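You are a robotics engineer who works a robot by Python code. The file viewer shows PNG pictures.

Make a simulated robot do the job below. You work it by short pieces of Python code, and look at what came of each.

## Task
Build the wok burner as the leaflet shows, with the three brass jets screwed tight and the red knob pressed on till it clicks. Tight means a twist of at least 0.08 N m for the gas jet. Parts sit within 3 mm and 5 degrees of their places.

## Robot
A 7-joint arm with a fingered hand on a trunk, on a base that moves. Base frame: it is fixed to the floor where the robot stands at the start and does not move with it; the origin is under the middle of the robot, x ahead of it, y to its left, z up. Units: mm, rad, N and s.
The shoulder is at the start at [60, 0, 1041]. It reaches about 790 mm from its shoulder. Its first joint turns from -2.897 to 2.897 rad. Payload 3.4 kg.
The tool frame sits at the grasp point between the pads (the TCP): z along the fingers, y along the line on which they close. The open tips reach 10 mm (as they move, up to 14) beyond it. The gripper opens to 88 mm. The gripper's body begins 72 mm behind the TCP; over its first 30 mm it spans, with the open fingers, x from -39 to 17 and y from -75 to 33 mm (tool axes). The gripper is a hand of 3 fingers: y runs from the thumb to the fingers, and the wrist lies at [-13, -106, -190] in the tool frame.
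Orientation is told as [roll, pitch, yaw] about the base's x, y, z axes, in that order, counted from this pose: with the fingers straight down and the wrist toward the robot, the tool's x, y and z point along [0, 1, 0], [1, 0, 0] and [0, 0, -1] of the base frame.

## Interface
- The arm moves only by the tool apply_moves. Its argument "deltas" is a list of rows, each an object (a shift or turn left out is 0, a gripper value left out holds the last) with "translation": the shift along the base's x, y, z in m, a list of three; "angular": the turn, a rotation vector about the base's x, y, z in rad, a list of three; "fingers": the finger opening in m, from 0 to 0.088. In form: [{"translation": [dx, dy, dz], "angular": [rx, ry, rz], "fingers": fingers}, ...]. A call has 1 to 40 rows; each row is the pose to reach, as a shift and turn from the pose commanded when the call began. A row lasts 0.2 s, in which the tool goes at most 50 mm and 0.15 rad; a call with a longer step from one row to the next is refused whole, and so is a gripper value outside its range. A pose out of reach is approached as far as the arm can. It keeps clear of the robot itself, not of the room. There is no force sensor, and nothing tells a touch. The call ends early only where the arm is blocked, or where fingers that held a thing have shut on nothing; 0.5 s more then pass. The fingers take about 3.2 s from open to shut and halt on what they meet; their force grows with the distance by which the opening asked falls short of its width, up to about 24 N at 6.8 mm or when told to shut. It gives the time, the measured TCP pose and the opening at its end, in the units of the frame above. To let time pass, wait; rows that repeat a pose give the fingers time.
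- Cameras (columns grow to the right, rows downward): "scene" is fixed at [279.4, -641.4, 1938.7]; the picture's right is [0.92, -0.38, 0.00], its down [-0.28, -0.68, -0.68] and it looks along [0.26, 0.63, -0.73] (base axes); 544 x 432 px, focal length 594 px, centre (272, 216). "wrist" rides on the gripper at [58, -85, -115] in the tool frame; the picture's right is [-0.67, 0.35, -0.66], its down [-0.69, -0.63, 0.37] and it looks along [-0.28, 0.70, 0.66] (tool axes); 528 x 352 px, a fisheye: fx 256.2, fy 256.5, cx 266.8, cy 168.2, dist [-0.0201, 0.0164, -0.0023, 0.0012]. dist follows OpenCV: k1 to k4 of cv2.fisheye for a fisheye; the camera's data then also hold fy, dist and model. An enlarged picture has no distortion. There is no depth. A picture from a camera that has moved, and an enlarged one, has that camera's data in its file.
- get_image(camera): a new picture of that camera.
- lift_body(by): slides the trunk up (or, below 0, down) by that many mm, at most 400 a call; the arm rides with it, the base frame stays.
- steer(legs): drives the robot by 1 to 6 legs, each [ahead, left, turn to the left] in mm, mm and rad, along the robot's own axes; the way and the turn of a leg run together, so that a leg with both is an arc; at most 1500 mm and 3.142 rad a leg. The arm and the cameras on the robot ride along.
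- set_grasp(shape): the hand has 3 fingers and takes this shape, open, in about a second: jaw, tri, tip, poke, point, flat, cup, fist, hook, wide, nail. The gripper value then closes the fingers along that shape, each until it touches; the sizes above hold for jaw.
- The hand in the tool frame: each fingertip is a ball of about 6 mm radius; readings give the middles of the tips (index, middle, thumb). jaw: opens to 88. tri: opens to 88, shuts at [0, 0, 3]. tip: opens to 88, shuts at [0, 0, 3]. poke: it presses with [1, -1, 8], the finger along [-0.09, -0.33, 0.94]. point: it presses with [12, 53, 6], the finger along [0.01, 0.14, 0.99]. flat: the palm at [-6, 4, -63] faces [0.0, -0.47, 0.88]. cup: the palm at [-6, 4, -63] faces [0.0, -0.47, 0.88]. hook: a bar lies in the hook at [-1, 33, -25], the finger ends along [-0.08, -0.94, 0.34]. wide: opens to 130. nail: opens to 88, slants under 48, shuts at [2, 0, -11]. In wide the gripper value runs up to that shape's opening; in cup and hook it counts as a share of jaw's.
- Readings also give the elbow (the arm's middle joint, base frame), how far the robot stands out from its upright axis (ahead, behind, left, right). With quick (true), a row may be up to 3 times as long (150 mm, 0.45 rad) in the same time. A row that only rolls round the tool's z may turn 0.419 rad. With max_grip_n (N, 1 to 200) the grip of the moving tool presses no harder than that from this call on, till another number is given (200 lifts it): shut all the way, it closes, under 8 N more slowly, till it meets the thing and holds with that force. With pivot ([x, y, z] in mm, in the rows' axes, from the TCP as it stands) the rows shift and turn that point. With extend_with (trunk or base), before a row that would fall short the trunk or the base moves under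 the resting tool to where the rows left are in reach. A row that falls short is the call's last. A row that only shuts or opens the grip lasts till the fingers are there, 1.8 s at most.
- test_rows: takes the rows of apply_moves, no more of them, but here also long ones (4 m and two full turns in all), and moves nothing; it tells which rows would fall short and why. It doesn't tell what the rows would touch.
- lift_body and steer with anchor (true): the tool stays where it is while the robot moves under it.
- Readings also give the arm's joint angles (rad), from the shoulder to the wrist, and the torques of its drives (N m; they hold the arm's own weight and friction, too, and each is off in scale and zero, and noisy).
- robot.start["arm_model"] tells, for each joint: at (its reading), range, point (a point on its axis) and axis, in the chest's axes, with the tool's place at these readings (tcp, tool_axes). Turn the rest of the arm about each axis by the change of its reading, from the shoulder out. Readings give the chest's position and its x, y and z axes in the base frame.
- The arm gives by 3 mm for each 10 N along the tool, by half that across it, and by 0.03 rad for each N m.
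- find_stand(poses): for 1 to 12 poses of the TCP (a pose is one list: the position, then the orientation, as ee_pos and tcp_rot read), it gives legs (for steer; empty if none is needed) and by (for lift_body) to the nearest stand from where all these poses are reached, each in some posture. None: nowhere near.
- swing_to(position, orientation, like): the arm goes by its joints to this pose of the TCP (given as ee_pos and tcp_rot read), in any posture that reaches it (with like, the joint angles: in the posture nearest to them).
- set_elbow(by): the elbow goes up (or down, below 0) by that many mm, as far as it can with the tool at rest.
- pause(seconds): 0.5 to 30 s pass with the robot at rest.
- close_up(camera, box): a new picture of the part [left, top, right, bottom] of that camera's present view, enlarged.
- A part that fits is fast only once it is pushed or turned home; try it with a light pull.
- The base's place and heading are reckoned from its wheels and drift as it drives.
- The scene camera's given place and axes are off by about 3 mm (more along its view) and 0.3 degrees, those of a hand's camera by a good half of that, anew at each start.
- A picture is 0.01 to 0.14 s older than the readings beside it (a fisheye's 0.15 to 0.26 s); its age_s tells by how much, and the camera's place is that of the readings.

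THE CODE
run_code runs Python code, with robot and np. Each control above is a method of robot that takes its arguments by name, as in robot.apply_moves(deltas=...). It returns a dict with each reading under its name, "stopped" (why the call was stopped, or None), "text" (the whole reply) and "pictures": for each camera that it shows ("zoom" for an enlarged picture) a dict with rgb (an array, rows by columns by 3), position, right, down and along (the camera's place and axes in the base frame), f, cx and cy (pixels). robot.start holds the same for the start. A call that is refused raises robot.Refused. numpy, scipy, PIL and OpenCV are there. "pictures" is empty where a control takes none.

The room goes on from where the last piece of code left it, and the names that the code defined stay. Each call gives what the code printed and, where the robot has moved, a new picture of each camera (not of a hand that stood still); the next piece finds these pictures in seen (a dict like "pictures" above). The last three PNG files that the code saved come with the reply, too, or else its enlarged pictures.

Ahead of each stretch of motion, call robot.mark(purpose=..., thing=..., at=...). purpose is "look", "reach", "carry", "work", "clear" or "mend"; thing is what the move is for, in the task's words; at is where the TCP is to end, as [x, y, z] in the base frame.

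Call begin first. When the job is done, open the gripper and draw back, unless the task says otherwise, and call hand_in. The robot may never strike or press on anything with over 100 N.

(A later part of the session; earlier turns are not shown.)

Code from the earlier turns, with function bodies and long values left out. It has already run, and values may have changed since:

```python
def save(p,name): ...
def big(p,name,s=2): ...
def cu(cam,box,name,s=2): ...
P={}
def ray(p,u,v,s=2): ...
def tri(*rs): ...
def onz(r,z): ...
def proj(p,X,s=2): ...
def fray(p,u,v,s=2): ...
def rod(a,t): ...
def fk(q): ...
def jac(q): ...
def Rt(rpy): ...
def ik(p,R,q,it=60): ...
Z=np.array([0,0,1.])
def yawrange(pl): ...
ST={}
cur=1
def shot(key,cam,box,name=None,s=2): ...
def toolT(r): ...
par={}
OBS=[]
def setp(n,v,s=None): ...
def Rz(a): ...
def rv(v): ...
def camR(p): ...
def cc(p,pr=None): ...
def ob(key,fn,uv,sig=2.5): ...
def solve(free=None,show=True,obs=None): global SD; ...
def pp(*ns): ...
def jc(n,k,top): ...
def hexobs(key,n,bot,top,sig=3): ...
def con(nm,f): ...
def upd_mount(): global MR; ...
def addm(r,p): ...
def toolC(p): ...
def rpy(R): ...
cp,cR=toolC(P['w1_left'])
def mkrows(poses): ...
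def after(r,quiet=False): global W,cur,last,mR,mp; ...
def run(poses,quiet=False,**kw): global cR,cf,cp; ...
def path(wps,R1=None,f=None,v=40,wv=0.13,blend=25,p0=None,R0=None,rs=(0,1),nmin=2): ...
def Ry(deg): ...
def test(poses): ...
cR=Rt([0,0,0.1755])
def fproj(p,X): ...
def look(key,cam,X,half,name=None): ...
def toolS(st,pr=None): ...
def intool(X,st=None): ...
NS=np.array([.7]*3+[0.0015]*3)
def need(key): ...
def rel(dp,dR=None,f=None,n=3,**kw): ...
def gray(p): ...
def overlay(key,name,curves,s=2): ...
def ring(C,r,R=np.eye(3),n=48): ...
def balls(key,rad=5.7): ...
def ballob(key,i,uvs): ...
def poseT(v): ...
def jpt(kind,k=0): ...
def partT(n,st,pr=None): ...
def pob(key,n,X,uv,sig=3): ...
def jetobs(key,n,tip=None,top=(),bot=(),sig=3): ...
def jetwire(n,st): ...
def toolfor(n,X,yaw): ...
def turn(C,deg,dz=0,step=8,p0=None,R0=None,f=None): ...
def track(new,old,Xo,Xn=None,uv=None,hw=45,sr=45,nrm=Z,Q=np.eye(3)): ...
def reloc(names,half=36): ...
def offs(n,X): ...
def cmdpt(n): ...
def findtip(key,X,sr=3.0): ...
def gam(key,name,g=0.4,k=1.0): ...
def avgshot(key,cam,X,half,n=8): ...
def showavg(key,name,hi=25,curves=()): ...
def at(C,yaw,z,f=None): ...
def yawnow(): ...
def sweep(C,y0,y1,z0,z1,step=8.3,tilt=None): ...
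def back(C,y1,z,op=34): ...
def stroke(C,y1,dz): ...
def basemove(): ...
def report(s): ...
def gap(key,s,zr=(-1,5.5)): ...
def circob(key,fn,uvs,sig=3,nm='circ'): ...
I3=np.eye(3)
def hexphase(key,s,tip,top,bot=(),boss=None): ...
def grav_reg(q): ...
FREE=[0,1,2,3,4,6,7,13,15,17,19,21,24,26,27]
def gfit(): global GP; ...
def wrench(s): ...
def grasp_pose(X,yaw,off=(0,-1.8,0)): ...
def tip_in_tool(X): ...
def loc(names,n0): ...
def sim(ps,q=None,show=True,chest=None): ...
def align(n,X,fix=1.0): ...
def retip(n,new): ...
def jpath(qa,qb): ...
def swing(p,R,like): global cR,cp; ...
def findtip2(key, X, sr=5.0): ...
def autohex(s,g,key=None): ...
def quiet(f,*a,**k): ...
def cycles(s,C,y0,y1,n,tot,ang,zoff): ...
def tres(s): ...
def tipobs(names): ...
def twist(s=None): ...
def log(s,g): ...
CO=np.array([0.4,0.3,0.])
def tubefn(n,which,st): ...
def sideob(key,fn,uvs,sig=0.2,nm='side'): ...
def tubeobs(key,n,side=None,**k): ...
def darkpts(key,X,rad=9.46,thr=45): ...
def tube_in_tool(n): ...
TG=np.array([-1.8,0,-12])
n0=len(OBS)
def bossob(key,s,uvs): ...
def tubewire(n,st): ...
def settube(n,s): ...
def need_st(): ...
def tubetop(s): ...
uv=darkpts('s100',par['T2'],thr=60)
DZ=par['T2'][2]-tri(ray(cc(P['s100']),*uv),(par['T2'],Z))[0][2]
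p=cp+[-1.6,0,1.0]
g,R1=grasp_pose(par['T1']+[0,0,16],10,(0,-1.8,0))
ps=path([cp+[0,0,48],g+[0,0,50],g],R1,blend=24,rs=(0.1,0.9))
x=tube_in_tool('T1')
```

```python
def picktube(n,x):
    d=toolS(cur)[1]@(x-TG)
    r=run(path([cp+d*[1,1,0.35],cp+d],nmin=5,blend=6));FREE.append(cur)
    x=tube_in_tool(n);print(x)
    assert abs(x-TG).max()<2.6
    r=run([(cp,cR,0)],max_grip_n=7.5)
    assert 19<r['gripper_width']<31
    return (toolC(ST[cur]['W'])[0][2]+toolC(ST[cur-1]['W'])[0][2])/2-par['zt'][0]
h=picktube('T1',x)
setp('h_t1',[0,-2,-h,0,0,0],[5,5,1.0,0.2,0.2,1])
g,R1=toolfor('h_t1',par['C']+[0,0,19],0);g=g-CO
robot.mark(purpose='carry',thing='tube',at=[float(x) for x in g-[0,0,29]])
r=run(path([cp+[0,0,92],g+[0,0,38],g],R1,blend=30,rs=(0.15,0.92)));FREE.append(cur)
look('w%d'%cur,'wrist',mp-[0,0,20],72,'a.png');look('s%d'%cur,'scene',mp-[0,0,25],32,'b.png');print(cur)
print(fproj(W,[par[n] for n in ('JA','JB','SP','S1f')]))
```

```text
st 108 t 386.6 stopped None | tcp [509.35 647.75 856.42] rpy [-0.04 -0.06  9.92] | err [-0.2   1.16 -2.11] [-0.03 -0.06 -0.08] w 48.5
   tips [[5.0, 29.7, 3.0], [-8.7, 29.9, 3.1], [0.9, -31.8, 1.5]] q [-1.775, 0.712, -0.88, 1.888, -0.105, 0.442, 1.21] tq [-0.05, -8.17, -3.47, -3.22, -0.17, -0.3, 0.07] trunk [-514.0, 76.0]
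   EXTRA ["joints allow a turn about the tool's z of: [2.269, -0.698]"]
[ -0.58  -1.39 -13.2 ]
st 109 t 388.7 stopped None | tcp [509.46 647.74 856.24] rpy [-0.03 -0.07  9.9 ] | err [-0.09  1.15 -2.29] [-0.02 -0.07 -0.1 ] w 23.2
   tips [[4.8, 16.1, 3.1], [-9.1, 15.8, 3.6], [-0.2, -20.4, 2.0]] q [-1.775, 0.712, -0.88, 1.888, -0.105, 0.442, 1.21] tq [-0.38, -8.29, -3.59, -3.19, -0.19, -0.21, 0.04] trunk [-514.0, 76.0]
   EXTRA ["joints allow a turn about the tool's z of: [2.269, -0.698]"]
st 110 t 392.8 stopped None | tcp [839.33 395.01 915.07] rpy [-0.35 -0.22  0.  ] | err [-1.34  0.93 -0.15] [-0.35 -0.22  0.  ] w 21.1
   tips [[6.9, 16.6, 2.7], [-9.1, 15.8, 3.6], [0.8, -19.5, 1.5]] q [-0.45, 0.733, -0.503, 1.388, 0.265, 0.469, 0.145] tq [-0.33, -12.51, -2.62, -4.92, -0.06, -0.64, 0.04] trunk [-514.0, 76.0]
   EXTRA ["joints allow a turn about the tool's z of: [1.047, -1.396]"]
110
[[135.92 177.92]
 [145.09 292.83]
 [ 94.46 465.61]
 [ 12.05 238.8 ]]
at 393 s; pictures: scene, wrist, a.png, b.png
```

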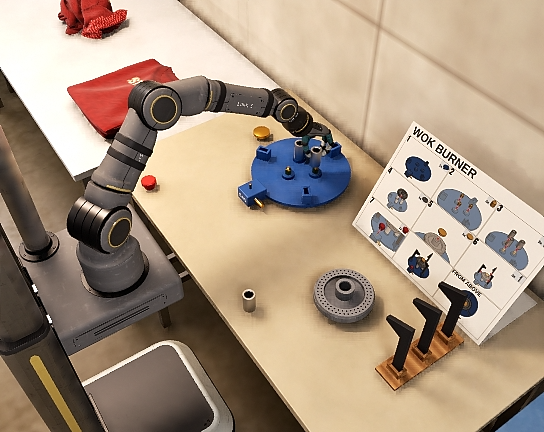

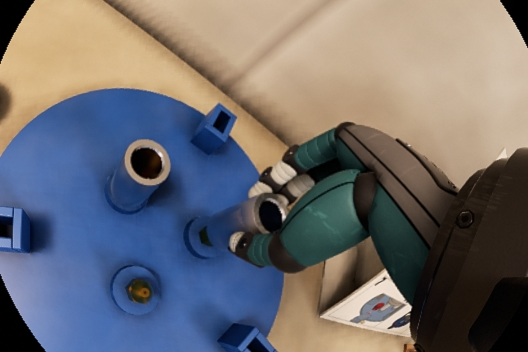

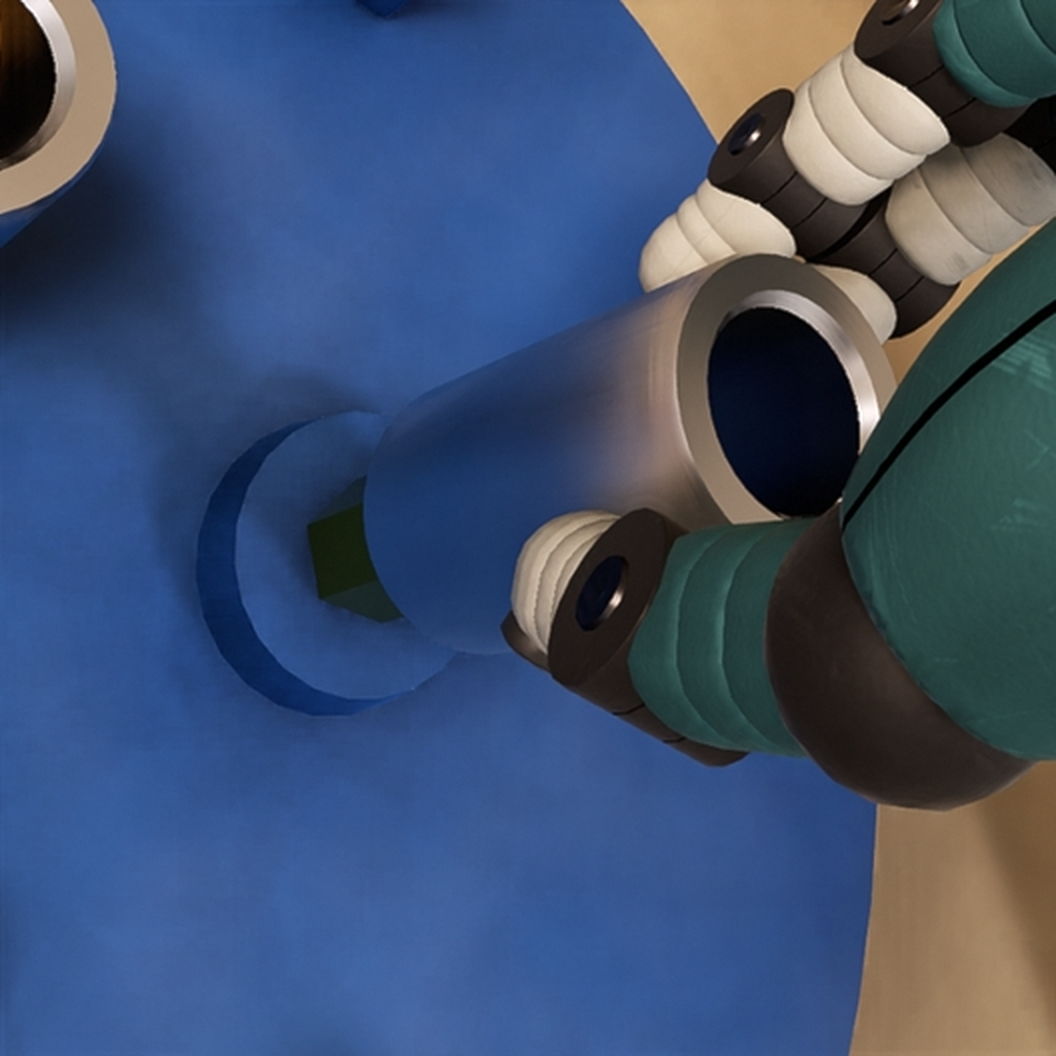

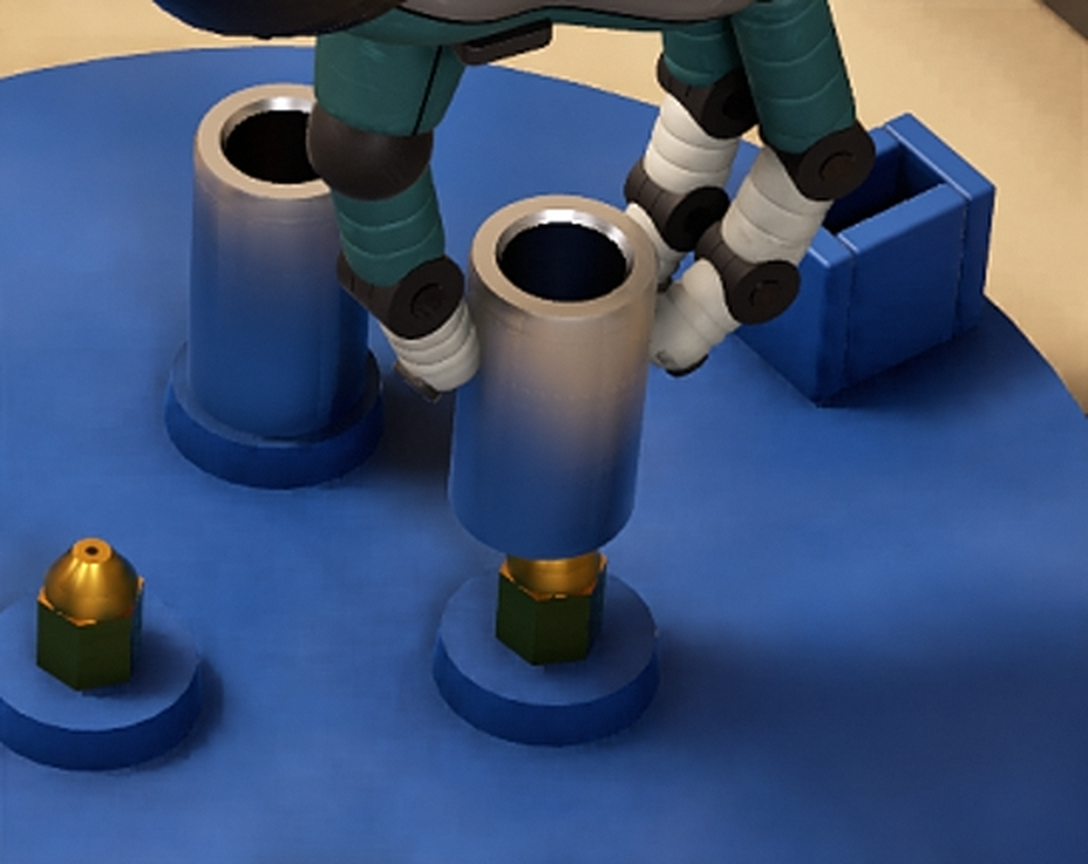

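```python
n0=len(OBS)
tipobs(['JB']);look('w110_s2','wrist',[923,446,871],40)
bossob('w110','C',[(350,411),(285,438),(248,490),(234,555),(246,620),(283,672),(345,699),(412,689)])
tubeobs('w110','h_t1',out=[(765,254),(707,280),(677,370),(693,455),(730,520),(865,315)],in_=[(772,289),(707,385),(879,410),(845,326)],bore=[(768,307),(859,430),(826,343)],bot=[(364,510),(372,562),(400,613),(368,475)],side=[(620,304),(500,360)])
tubeobs('s110','h_t1',out=[(565,196),(470,254),(656,258),(562,316)],in_=[(494,254),(634,257),(565,209),(562,302)],side=[(456,410),(449,485),(647,390),(635,490)],bot=[(543,560),(497,549),(590,551)])
loc(['h_t1','n110'],n0);pp('h_t1','n110');e=offs('h_t1',par['C']-[0,0,10])
assert np.hypot(*e[:2])<5
def settube(n,s):
    X=par[s]-[0,0,10]
    g,R1=align(n,X+[0,0,10])
    g=g+0.6*((toolS(cur)[0]-cp)-np.array([0.2,0.3,0]))*[1,1,1]   # stiction of the last stop does not carry over
    r=run(path([cp+(g-cp)*[1,1,0.35],g],R1,nmin=6,blend=4,rs=(0,0.4)));gfit();w=wrench(cur);need_st();e=offs(n,X)
    if w[2]>-3.5 and not r['stopped']:
        r=run(path([cp+[0,0,-11.2]],nmin=4));wrench(cur);need_st();offs(n,X)
    look('s%d'%cur,'scene',mp-[0,0,15],32,'b.png')
    overlay('s%d'%cur,'b.png',[ring(X+[0,0,50],14),ring(X+[0,0,0.6],14.45)])
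settube('h_t1','C');print(tubetop('C'))
```

```text
JB [613.5 440.3] 1.4
rms 0.43 bad []
h_t1 [-0.574, -1.48, -37.504, 0.02, 0.015, 0.0] +- [0.193, 0.185, 0.232, 0.004, 0.004, 1.0]
n110 [-0.054, 0.073, 0.201, -0.0, 0.0, 0.0] +- [0.245, 0.252, 0.305, 0.001, 0.001, 0.001]
h_t1 offset [-2.24  1.01 28.29] lean [ 0.68 -0.8 ]
st 111 t 394.4 stopped None | tcp [842.05 393.62 896.91] rpy [-0.51 -0.66  0.03] | err [ 0.53 -0.41 -0.02] [0.29 0.01 0.02] w 21.1
   tips [[6.9, 16.6, 2.7], [-9.1, 15.8, 3.6], [0.8, -19.5, 1.5]] q [-0.443, 0.766, -0.489, 1.4, 0.271, 0.415, 0.145] tq [-0.05, -12.21, -2.43, -4.65, -0.02, -0.76, -0.01] trunk [-514.0, 76.0]
   EXTRA ["joints allow a turn about the tool's z of: [1.222, -1.396]"]
res [0.221, 0.359, 0.145, 0.174, 0.04, 0.074, 0.03]
st 111 hand applies F [ 0.8 -0.2 -0.1] M [0.019, -0.018, 0.04] +- [1.14 0.42 0.91 0.08]
h_t1 offset [ 0.83 -0.58  9.95] lean [ 0.22 -0.64]
st 112 t 395.5 stopped None | tcp [841.78 395.31 887.65] rpy [-0.48 -0.7  -0.02] | err [0.27 1.27 1.92] [ 0.32 -0.03 -0.02] w 21.1
   tips [[6.9, 16.6, 2.7], [-9.1, 15.8, 3.6], [0.8, -19.5, 1.5]] q [-0.436, 0.782, -0.48, 1.405, 0.276, 0.393, 0.143] tq [-0.47, -10.82, -2.09, -3.49, -0.07, -0.24, 0.02] trunk [-514.0, 76.0]
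   EXTRA ["joints allow a turn about the tool's z of: [1.222, -1.396]"]
st 112 hand applies F [-0.8 -0.2 -2. ] M [-0.012, -0.02, -0.051] +- [1.15 0.42 0.93 0.08]
h_t1 offset [0.59 1.13 0.68] lean [ 0.18 -0.67]
[ 0.33 -0.33]
at 396 s; pictures: scene, wrist, b.png
```

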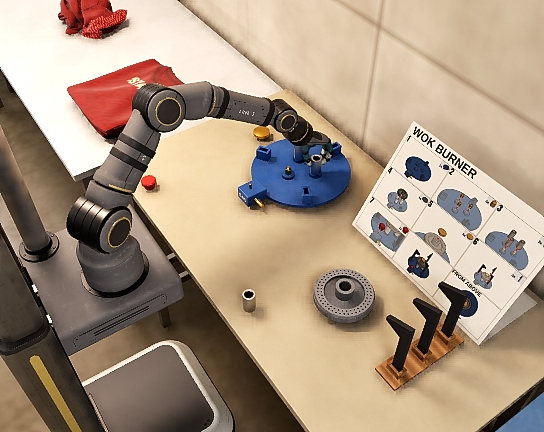

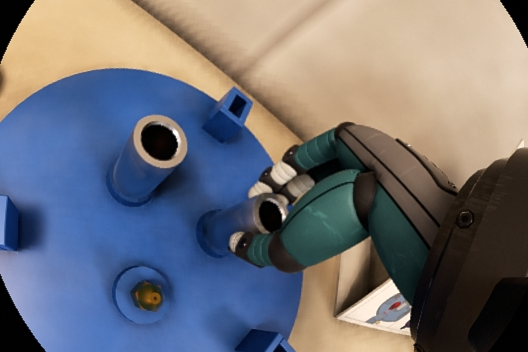

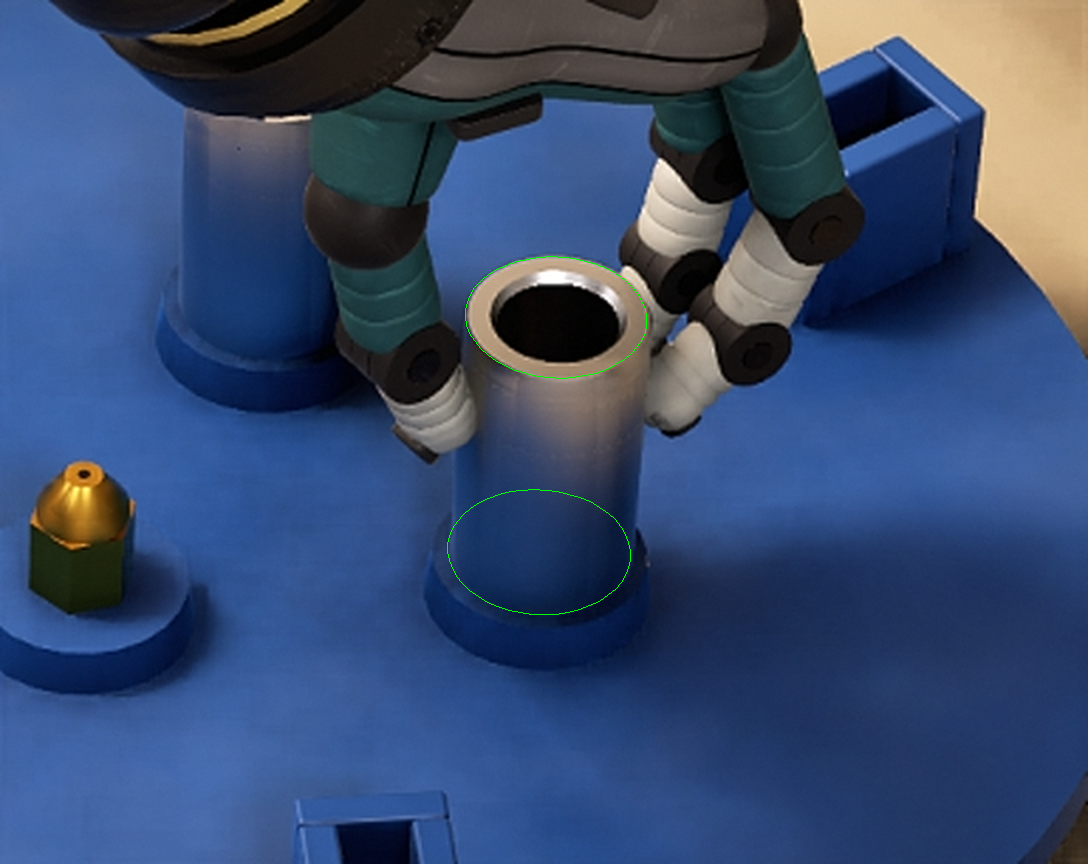

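```python
robot.mark(purpose='clear',thing='tube',at=[float(x) for x in cp+[0,0,48]])
p=cp+[-0.3,0,0.3]
r=run([(p,cR,50)]);FREE.append(cur);print('tube C off',tubetop('C'))
g,R1=grasp_pose(par['T3']+[0,0,16],55,(0,-1.8,0))
robot.mark(purpose='reach',thing='tube',at=[float(x) for x in par['T3']-[0,0,12]])
ps=path([cp+[0,0,48],g+[0,0,50],g],R1,blend=24,rs=(0.08,0.7));test(ps);print(sim(ps,show=False))
assert r['gripper_width']>42
r=run(ps);FREE.append(cur)
x=tube_in_tool('T3');print(x,'tubes off',tubetop('A'),tubetop('C'));big(P['w%d'%cur],'a.png')
```

```text
st 113 t 396.9 stopped None | tcp [840.85 393.44 886.31] rpy [-0.57 -0.69 -0.01] | err [-0.36 -0.6   0.28] [ 0.23 -0.01 -0.02] w 48.6
   tips [[6.2, 30.5, 3.4], [-8.8, 30.6, 3.1], [-0.6, -31.3, 2.8]] q [-0.436, 0.784, -0.48, 1.407, 0.276, 0.391, 0.143] tq [-0.32, -12.01, -2.41, -4.43, -0.04, -0.51, 0.02] trunk [-514.0, 76.0]
   EXTRA ["joints allow a turn about the tool's z of: [1.222, -1.396]"]
tube C off [-0.1  -0.38]
every row is in reach
fingertips at the last pose, as now bent (base frame): [[536.0, 107.0, 882.0], [549.0, 99.0, 883.0], [506.0, 54.0, 883.0]]
(array([ 0.99,  0.25, -0.12,  2.17,  0.74,  1.09, -2.36]), np.float64(0.000809473055814606))
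st 114 t 400.9 stopped None | tcp [523.37  76.61 886.47] rpy [-0.01  0.03 55.13] | err [-0.79 -2.34  0.84] [-0.03  0.    0.13] w 48.9
   tips [[7.1, 31.3, 3.8], [-8.8, 30.6, 3.1], [-0.6, -31.3, 2.8]] q [0.894, 0.255, -0.22, 2.157, 0.752, 1.115, -2.37] tq [-0.76, -7.08, -0.08, -3.3, 0.3, 0.24, 0.07] trunk [-514.0, 76.0]
   EXTRA ["joints allow a turn about the tool's z of: [0.873, -2.443]"]
[-2.78  2.7  16.84] tubes off [-0.17 -0.03] [-0.08 -0.35]
at 401 s; pictures: scene, wrist, a.png
```

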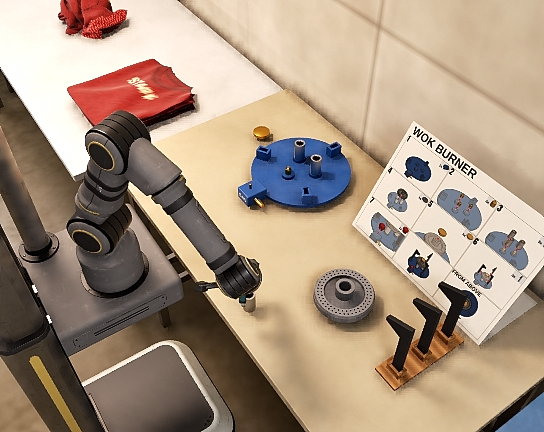

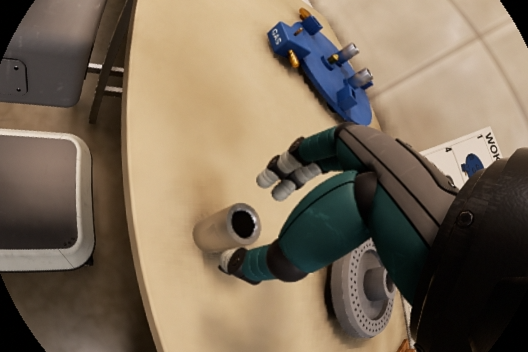

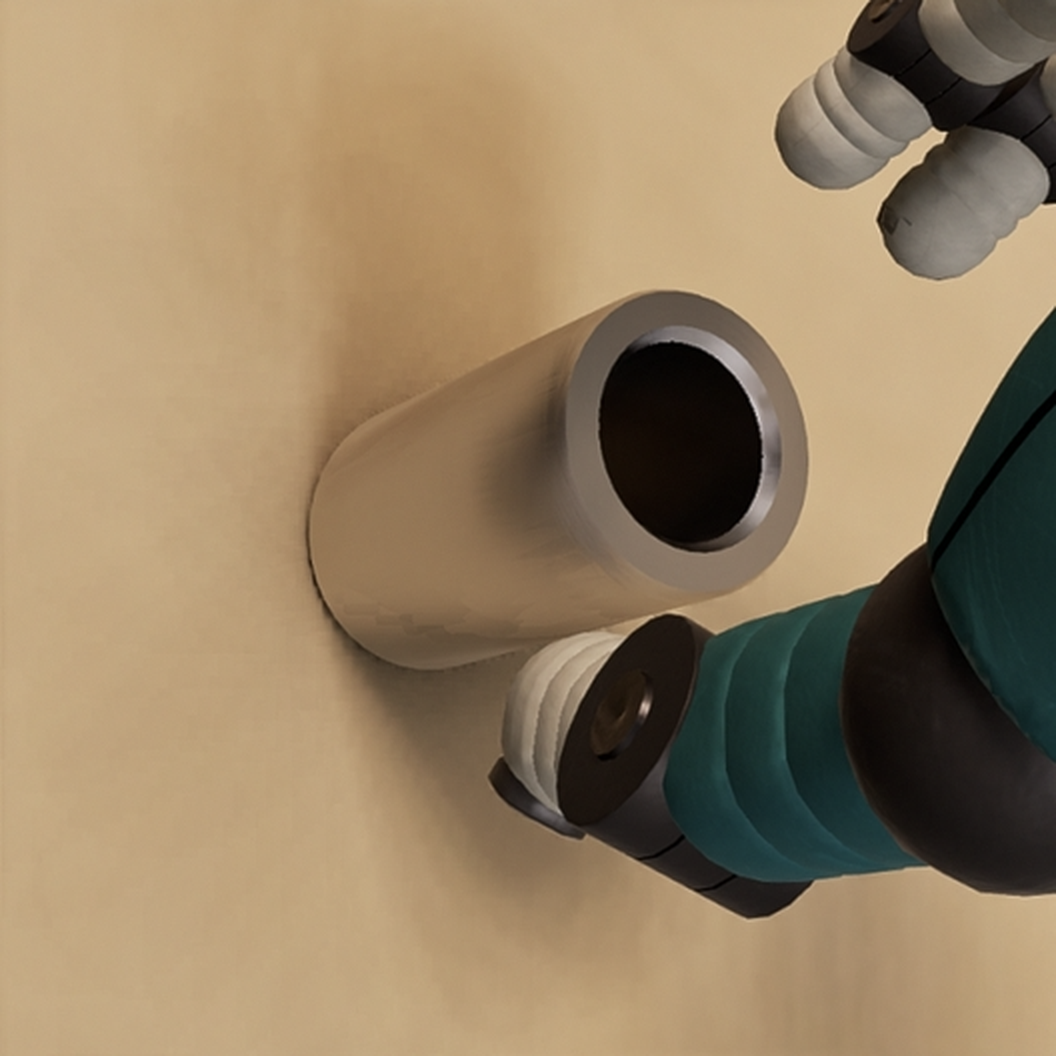

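```python
h=picktube('T3',TG+(x-TG)*[0.6,0.6,1])
avgshot('w_peg2','wrist',par['H']+[-35,0,-50],55,4)
setp('h_t3',[0,-2,-h,0,0,0],[5,5,1.0,0.2,0.2,1])
g,R1=toolfor('h_t3',par['B']+[0,0,19],12);g=g-CO
robot.mark(purpose='carry',thing='tube',at=[float(x) for x in g-[0,0,29]])
r=run(path([cp+[0,0,80],g+[0,0,32],g],R1,blend=30,rs=(0.3,0.92)));FREE.append(cur)
look('w%d'%cur,'wrist',mp-[0,0,20],72,'a.png');look('s%d'%cur,'scene',mp-[0,0,25],32,'b.png');print(cur)
print(fproj(W,[par[n] for n in ('SP','S1f','S3f')]))
```

```text
st 115 t 402.4 stopped None | tcp [525.95  80.15 858.48] rpy [ 0.01 -0.06 55.1 ] | err [0.38 0.22 1.68] [ 0.06 -0.03  0.1 ] w 48.9
   tips [[7.1, 31.3, 3.8], [-8.8, 30.6, 3.1], [-0.6, -31.3, 2.8]] q [0.895, 0.339, -0.201, 2.162, 0.806, 1.051, -2.436] tq [-0.26, -7.22, -0.16, -3.36, 0.23, 0.27, -0.02] trunk [-514.0, 76.0]
   EXTRA ["joints allow a turn about the tool's z of: [0.873, -2.618]"]
[ -0.75  -2.77 -11.16]
Traceback (most recent call last):
  File "code97", line 2, in <module>
    h=picktube('T3',TG+(x-TG)*[0.6,0.6,1])
  File "code94", line 6, in picktube
    assert abs(x-TG).max()<2.6
           ^^^^^^^^^^^^^^^^^^^
AssertionError
at 402 s; pictures: scene, wrist, 606_zoom.png
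```

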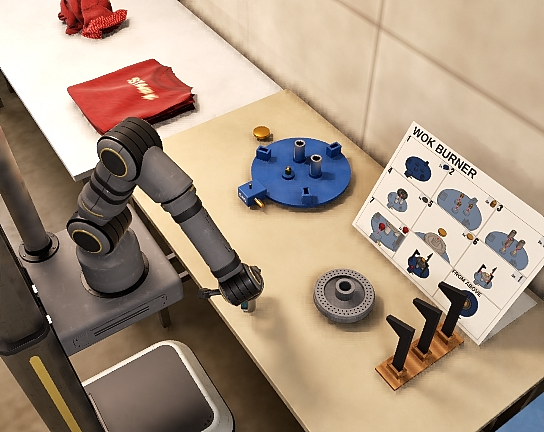

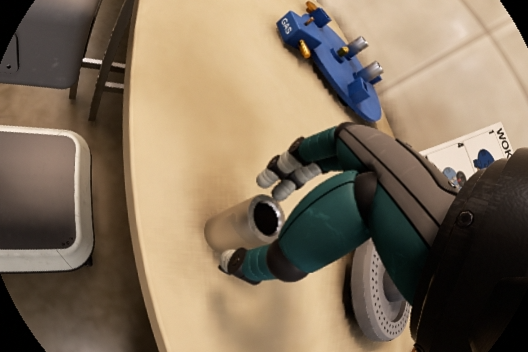

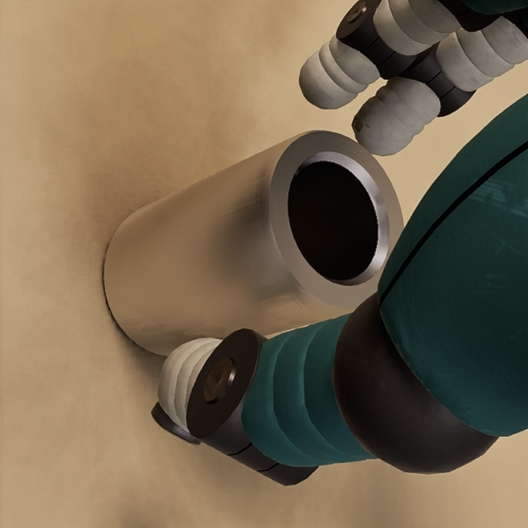

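```python
d=toolS(cur)[1]@np.array([0.6,-1.8,0])
r=run([(cp+d,cR,None),(cp+d,cR,0)],max_grip_n=7.5)
assert 19<r['gripper_width']<31
h=(toolC(ST[cur]['W'])[0][2]+toolC(ST[cur-1]['W'])[0][2])/2-par['zt'][0]
avgshot('w_peg2','wrist',par['H']+[-35,0,-50],55,4)
setp('h_t3',[0,-2,-h,0,0,0],[5,5,1.0,0.2,0.2,1])
g,R1=toolfor('h_t3',par['B']+[0,0,19],12);g=g-CO
robot.mark(purpose='carry',thing='tube',at=[float(x) for x in g-[0,0,29]])
r=run(path([cp+[0,0,80],g+[0,0,32],g],R1,blend=30,rs=(0.3,0.92)));FREE.append(cur)
look('w%d'%cur,'wrist',mp-[0,0,20],72,'a.png');look('s%d'%cur,'scene',mp-[0,0,25],32,'b.png');print(cur)
print(fproj(W,[par[n] for n in ('SP','S1f','S3f')]))
```

```text
st 116 t 404.3 stopped None | tcp [524.83  79.89 856.36] rpy [ 0.06 -0.02 55.08] | err [ 0.78  1.1  -0.43] [0.05 0.04 0.08] w 22.0
   tips [[5.0, 15.4, 3.9], [-9.3, 17.2, 2.9], [0.1, -19.2, 1.8]] q [0.899, 0.34, -0.202, 2.166, 0.806, 1.049, -2.445] tq [-0.37, -7.92, -0.23, -3.06, 0.16, 0.44, 0.06] trunk [-514.0, 76.0]
   EXTRA ["joints allow a turn about the tool's z of: [0.873, -2.618]"]
noise 1.2052804981698784
st 117 t 408.5 stopped None | tcp [773.03 417.3  915.57] rpy [ 0.14 -0.01 12.11] | err [ 1.48  0.06 -0.73] [0.14 0.02 0.11] w 21.4
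   tips [[5.4, 14.9, 4.2], [-9.3, 15.8, 2.5], [0.1, -19.2, 1.8]] q [-0.271, 0.469, -0.15, 1.717, -0.017, 0.318, 0.14] tq [-0.36, -11.38, -0.73, -4.76, -0.05, -0.72, 0.05] trunk [-514.0, 76.0]
   EXTRA ["joints allow a turn about the tool's z of: [1.745, -1.745]"]
117
[[133.92 384.17]
 [120.82 165.27]
 [286.46 305.07]]
at 409 s; pictures: scene, wrist, a.png, b.png
```

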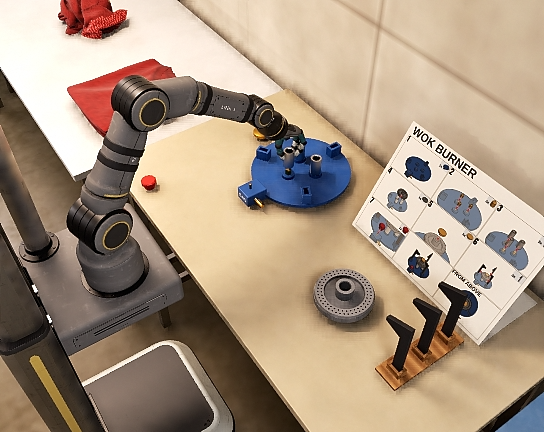

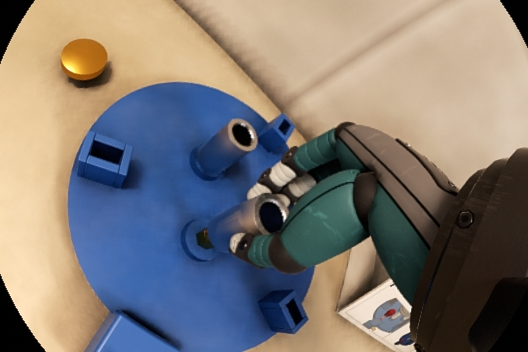

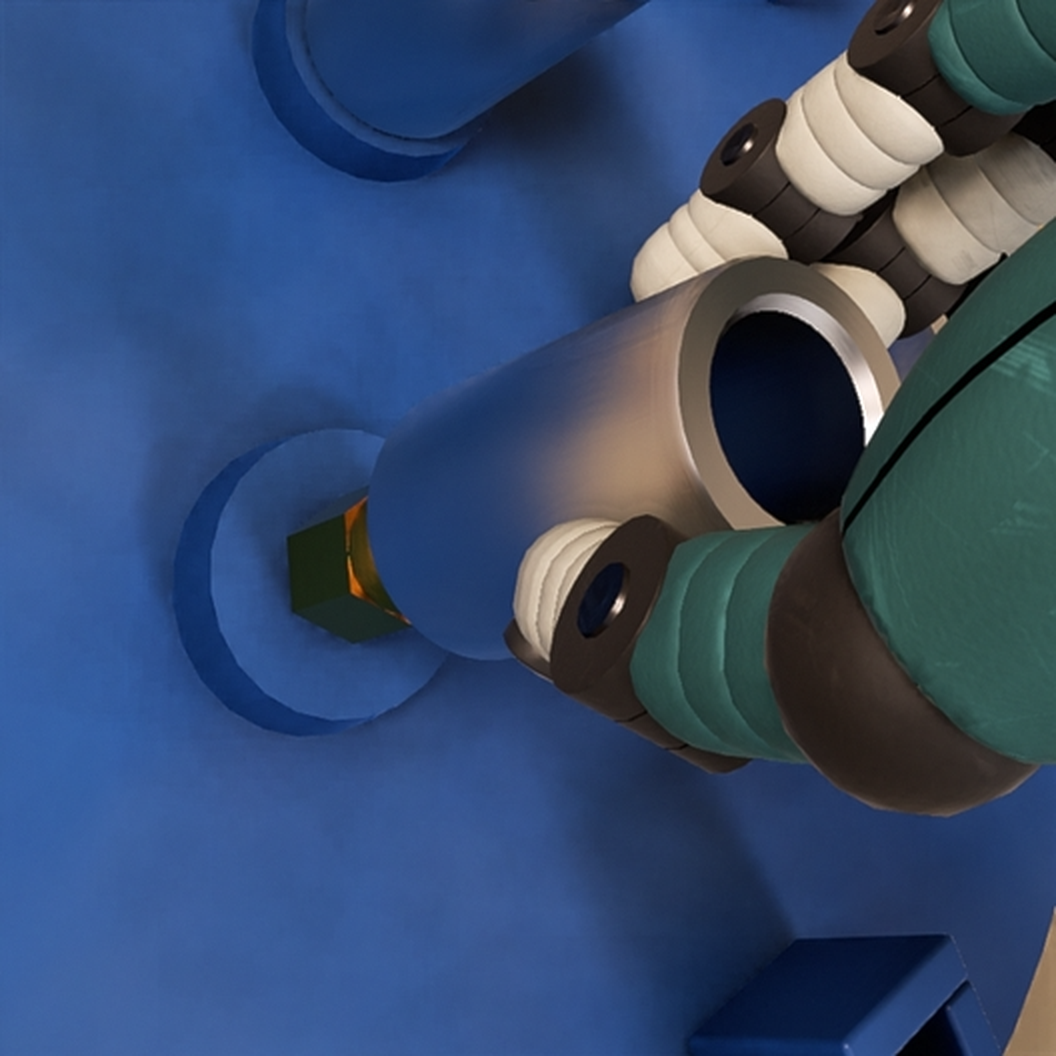

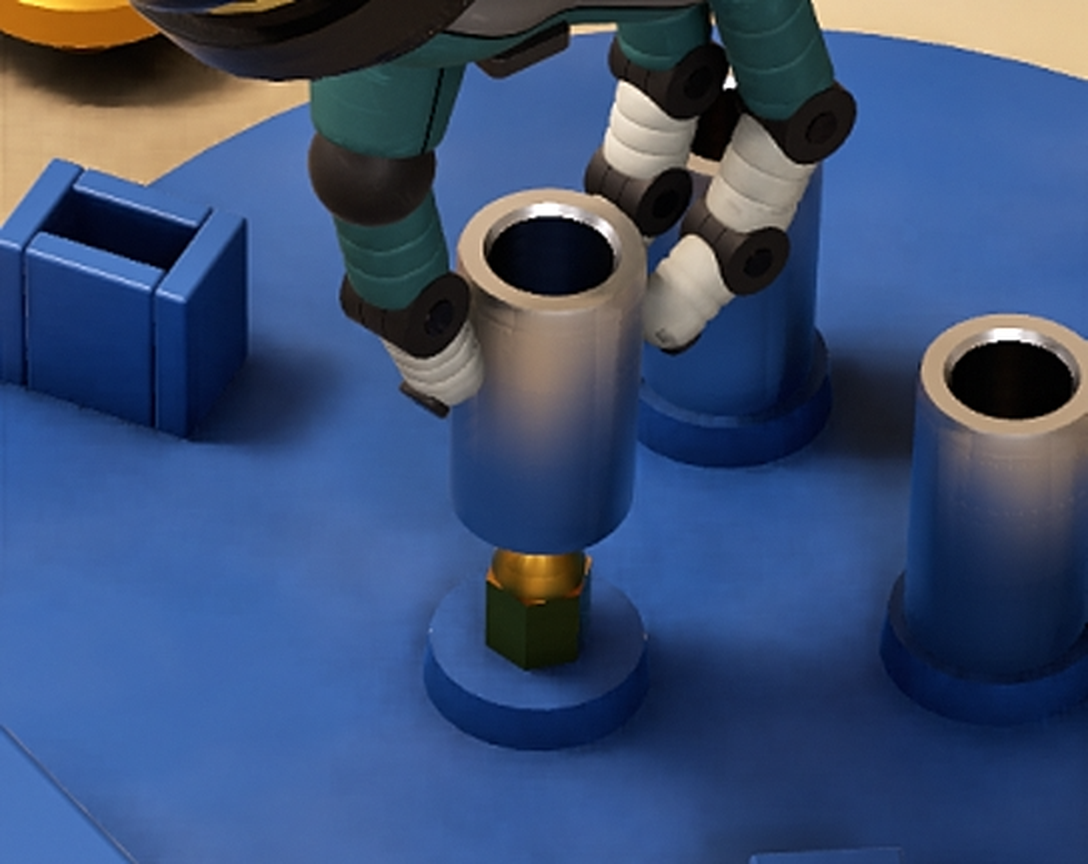

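```python
import inspect
n0=len(OBS)
bossob('w117','B',[(335,429),(270,450),(225,505),(210,575),(224,645),(262,695),(325,720),(400,703)])
bossob('w117','A',[(286,20),(305,85),(355,140),(410,155),(455,149)])
tubeobs('w117','h_t3',out=[(765,257),(710,283),(679,370),(695,458),(733,526),(868,318)],in_=[(775,293),(710,388),(884,412),(848,330)],bore=[(770,311),(864,432),(830,348)],bot=[(367,520),(376,570),(408,623),(370,487)],side=[(620,308),(500,365)])
tubeobs('s117','h_t3',out=[(550,188),(459,247),(642,248),(551,306)],in_=[(482,247),(620,247),(550,201),(551,295)],side=[(453,430),(452,490),(639,380),(633,490)],bot=[(543,554),(497,545),(590,545)])
loc(['h_t3','n117'],n0)
print(par['h_t3'],par['n117'])
print(offs('h_t3',par['B']) if 'B' in par else par.keys())
```

```text
rms 0.69 bad []
[ -1.4   -1.89 -36.17   0.01   0.01   0.  ] [ 0.02  0.32  0.53 -0.   -0.    0.  ]
h_t3 offset [-0.14 -0.08 20.59] lean [ 0.53 -0.53]
[-0.14 -0.08 20.59]
at 409 s; pictures: none, as the robot has not moved
```

```python
robot.mark(purpose="carry",thing="third steel tube",at=[float(x) for x in cp-[0,0,21]])
settube('h_t3','B')
print(cp,mp,tubetop('B'))
```

```text
st 118 t 410.2 stopped None | tcp [771.65 416.72 894.3 ] rpy [-0.72 -0.24 12.11] | err [-0.56 -0.97 -1.36] [-0.13  0.15  0.11] w 21.4
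   tips [[5.4, 14.9, 4.2], [-9.3, 15.8, 2.5], [0.1, -19.2, 1.8]] q [-0.3, 0.511, -0.175, 1.738, -0.033, 0.255, 0.166] tq [-0.67, -10.64, -1.0, -5.03, -0.06, -0.74, 0.09] trunk [-514.0, 76.0]
   EXTRA ["joints allow a turn about the tool's z of: [1.92, -1.92]"]
res [0.227, 0.38, 0.15, 0.176, 0.044, 0.079, 0.03]
st 118 hand applies F [1.1 0.4 0.2] M [-0.025, -0.007, -0.087] +- [1.13 0.51 1.08 0.08]
h_t3 offset [-1.45 -1.43  8.69] lean [0.18 0.22]
st 119 t 411.1 stopped None | tcp [774.31 418.29 885.59] rpy [-0.71 -0.25 12.19] | err [2.1  0.6  1.14] [-0.11  0.14  0.19] w 21.4
   tips [[5.4, 14.9, 4.2], [-9.3, 15.8, 2.5], [0.1, -19.2, 1.8]] q [-0.297, 0.534, -0.173, 1.737, -0.031, 0.234, 0.166] tq [-0.68, -9.02, -0.83, -3.34, -0.1, -0.22, 0.05] trunk [-514.0, 76.0]
   EXTRA ["joints allow a turn about the tool's z of: [1.92, -1.92]"]
st 119 hand applies F [-0.1  0.1 -3. ] M [-0.021, -0.016, -0.082] +- [1.14 0.51 1.1  0.08]
h_t3 offset [ 1.23  0.15 -0.02] lean [0.17 0.21]
[772.21 417.68 884.45] [774.31 418.29 885.59] [0.61 0.12]
at 411 s; pictures: scene, wrist, b.png
```

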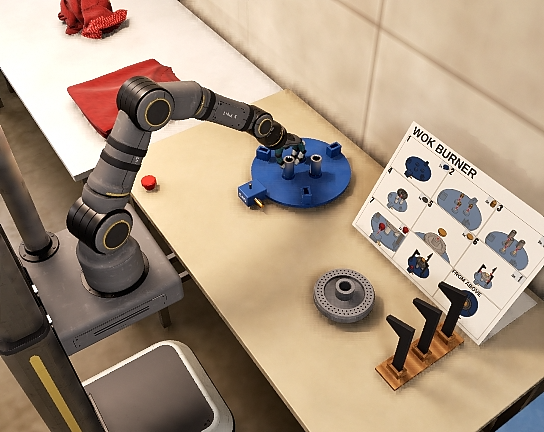

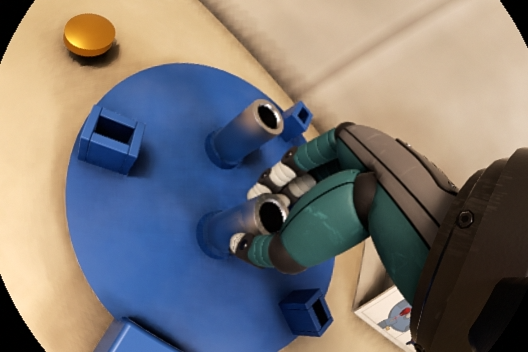

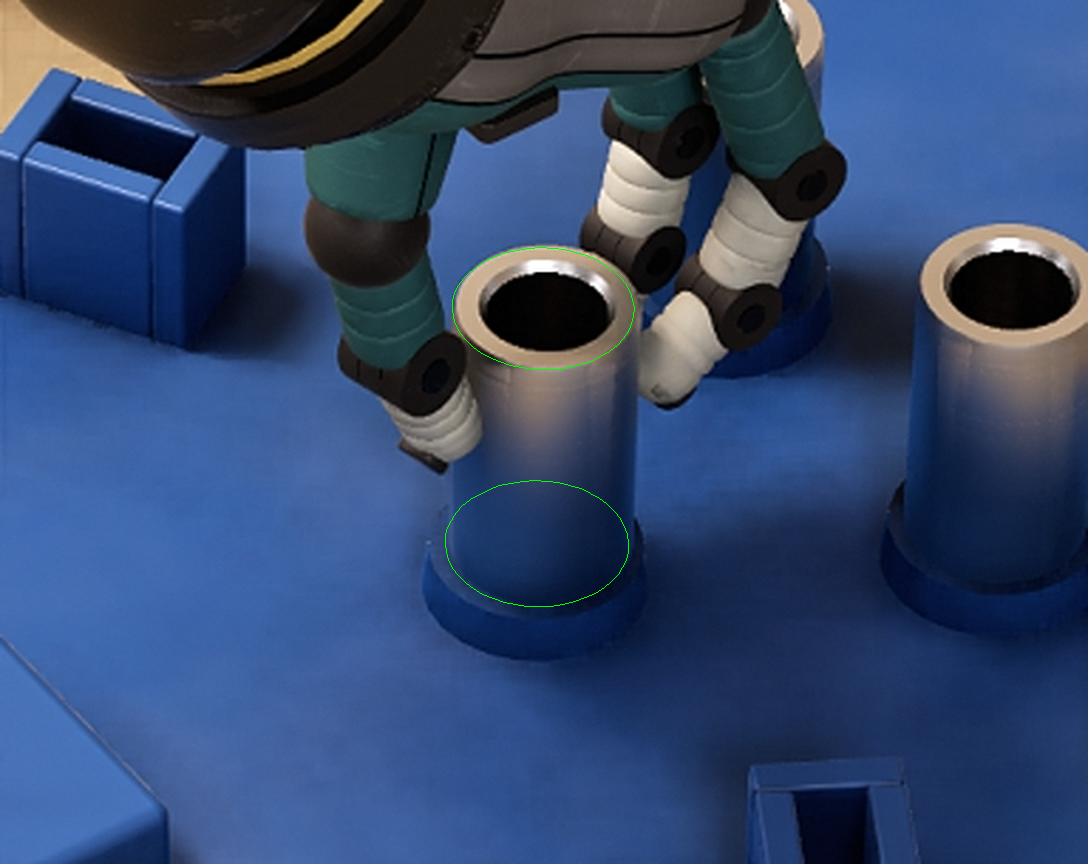

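```python
showavg('w_peg2','a.png',hi=60)
big(P['w12_peg'],'b.png')
look('s_head2','scene',par['H']-[0,0,15],42,'c.png')
print(P['w_peg2']['st'],P['w_peg2']['position'],P['w12_peg']['position'])
```

```text
116 [428.7  43.3 971.4] [824.1 515.4 972. ]
at 411 s; pictures: a.png, b.png, c.png
```

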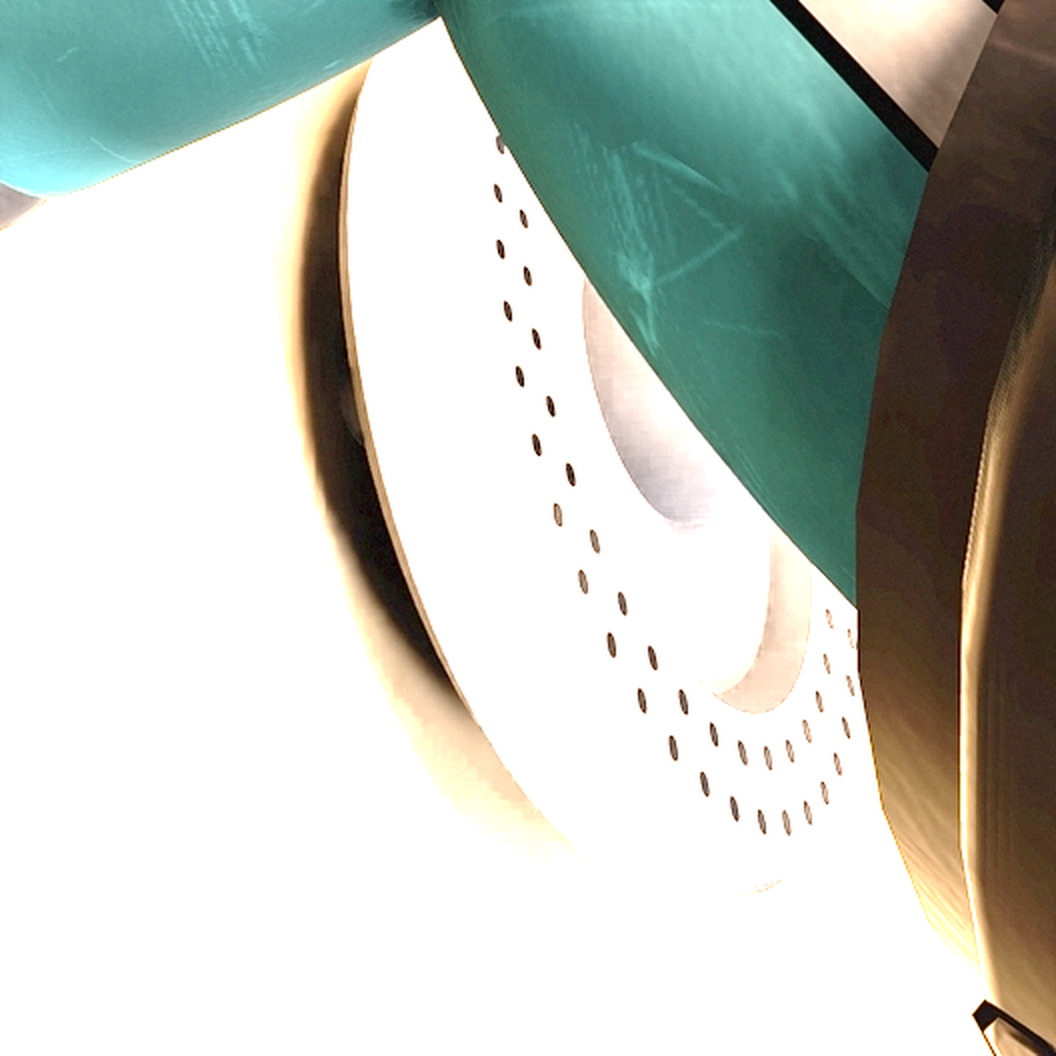

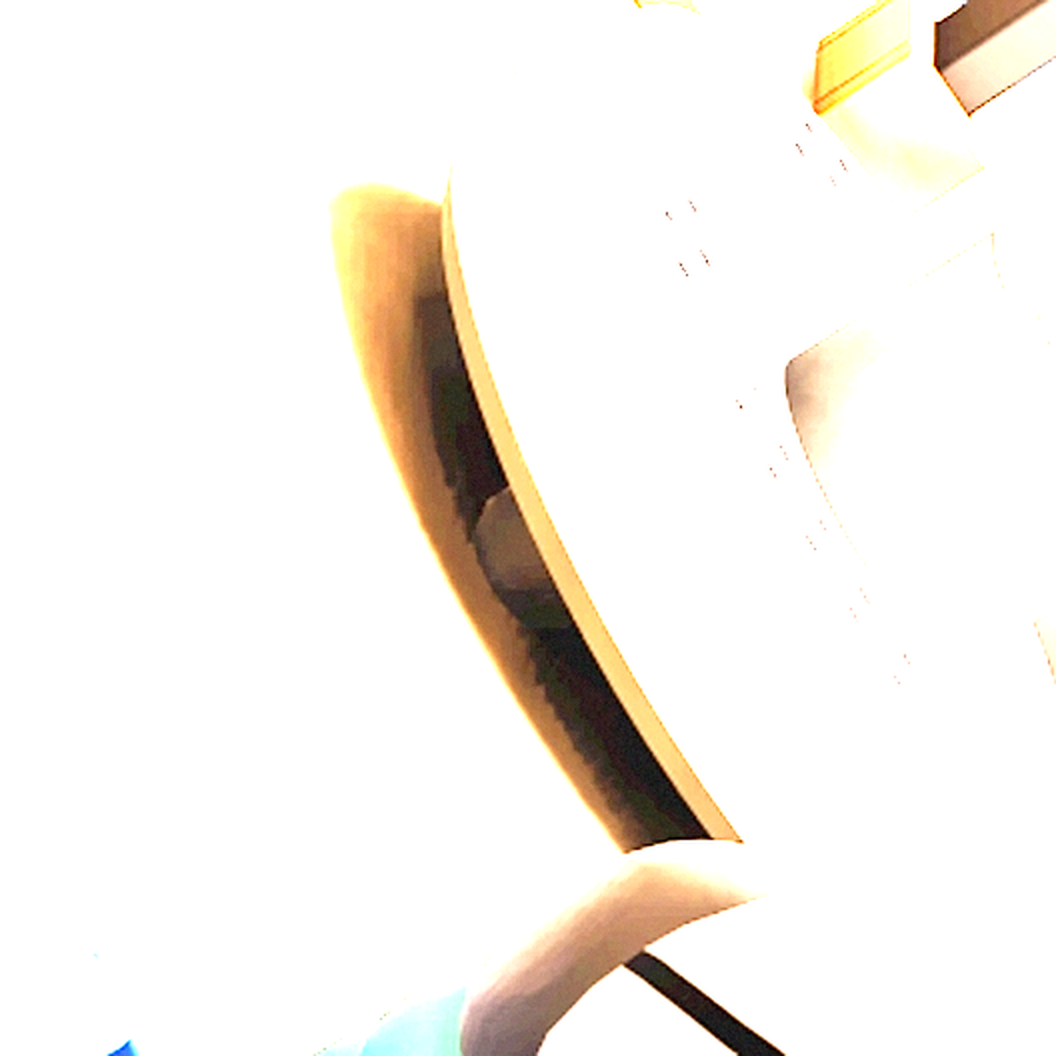

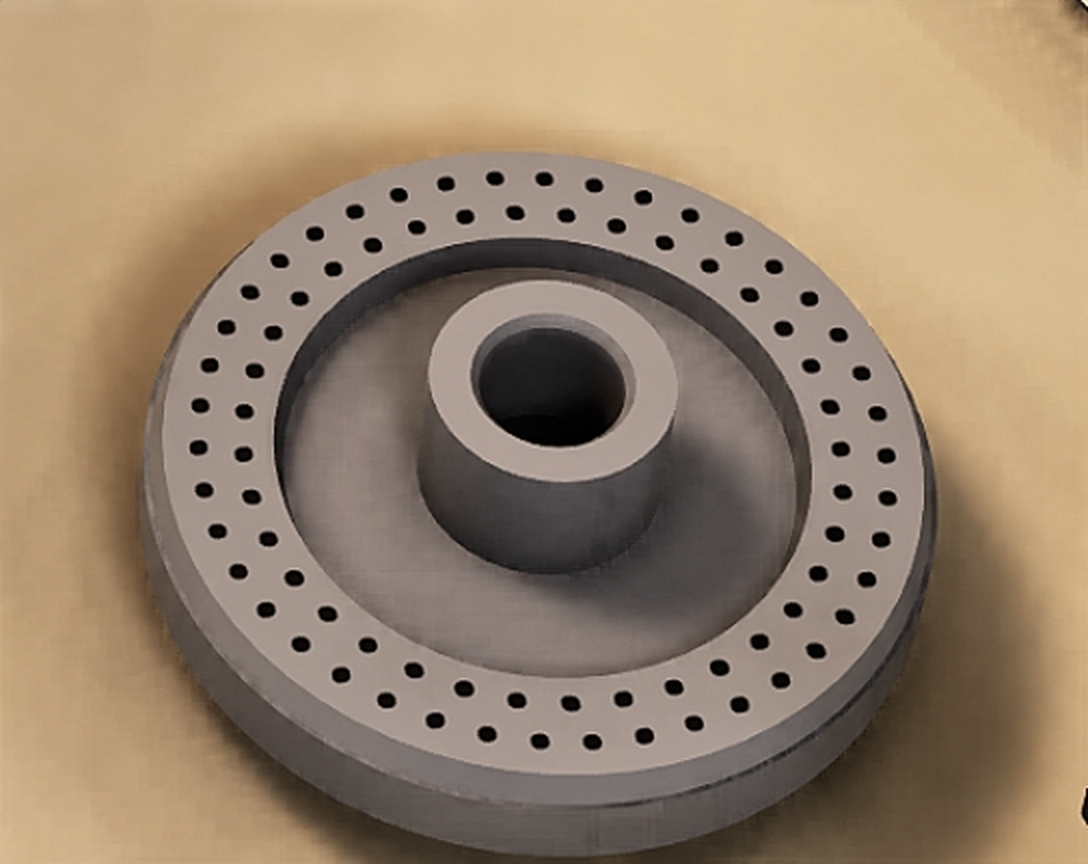

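```python
from scipy import ndimage as ndi
def blobs(key,thr=0.5,amin=6,amax=200,win=25,img=None):
    g=(P[key]['rgb'] if img is None else img).astype(float).mean(2);bg=ndi.median_filter(g,win)
    m=g<thr*bg;L,n=ndi.label(m);out=[]
    for i in range(1,n+1):
        yy,xx=np.nonzero(L==i)
        if amin<=len(xx)<=amax and np.ptp(xx)<win and np.ptp(yy)<win:
            mm=ndi.binary_dilation(L==i,iterations=1);yy,xx=np.nonzero(mm);w=np.clip(bg[yy,xx]-g[yy,xx],0,None)
            out.append([2*((xx*w).sum()/w.sum()+0.5),2*((yy*w).sum()/w.sum()+0.5)])
    return np.array(out)
b=blobs('s_head2');print(len(b))
c=cc(P['s_head2'])
X=np.array([onz(ray(c,*uv),856) for uv in b]);ce=X.mean(0);r=np.linalg.norm((X-ce)[:,:2],axis=1);print(ce,np.sort(r).round(1))
```

```text
86
[729.98  10.54 856.  ] [ 27.1  39.3  40.1  47.7  48.2  48.2  48.3  48.4  48.4  48.7  48.7  48.9  49.   49.3  49.4  49.8  49.9  50.2  50.3  50.8  50.8  51.4  51.5  51.8  51.9  52.3
  52.4  52.9  52.9  53.2  53.3  53.6  53.7  53.9  54.   54.1  54.1  54.2  54.3  54.4  55.9  55.9  56.   56.   56.1  56.1  56.3  56.4  56.6  56.6  56.9  57.
  57.2  57.3  57.7  57.7  58.1  58.1  58.5  58.6  59.   59.   59.4  59.5  59.9  60.   60.3  60.4  60.7  60.7  61.1  61.1  61.3  61.4  61.6  61.6  61.8  61.8
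  61.9  62.   62.   62.   62.6  64.  108.9 141. ]
at 411 s; pictures: none, as the robot has not moved
```

```python
def holes(key,C,z,**k):
    b=blobs(key,**k);c=cc(P[key]);X=np.array([onz(ray(c,*uv),z) for uv in b])[:,:2];ce=np.array(C[:2],float)
    for it,tol in enumerate([3,2,1,0.7]):
        r=np.linalg.norm(X-ce,axis=1);rr=np.where(r>54.5,58.8,50.8) if it==0 else np.where(r>(R1+R2)/2,R1,R2)
        ok=abs(r-rr)<tol;o=(rr>54.5)[ok];n=((X-ce)/r[:,None])[ok]
        s=np.linalg.lstsq(np.c_[n,o,~o],r[ok],rcond=None)[0];ce=ce+s[:2];R1,R2=s[2:]
    a=np.arctan2(*(X-ce)[ok].T[::-1])
    print(key,ce,R1,R2,o.sum(),(~o).sum(),[(n_,np.round(abs(np.exp(1j*n_*a[m]).mean()),2),np.round(np.degrees(np.angle(np.exp(1j*n_*a[m]).mean()))/n_,2)) for n_,m in((44,o),(36,~o),(38,~o))])
    return b[ok],o,ce
hb,ho,ce=holes('s_head2',par['H'],858)
big(P['w12_h'],'a.png');big(P['w31_h'],'b.png');showavg('w_peg2','c.png',hi=255)
```

```text
s_head2 [726.11   9.52] 58.831121129526515 51.163064519089026 42 36 [(44, np.float64(0.01), np.float64(-0.96)), (36, np.float64(1.0), np.float64(-2.52)), (38, np.float64(0.0), np.float64(-4.72))]
at 411 s; pictures: a.png, b.png, c.png
```

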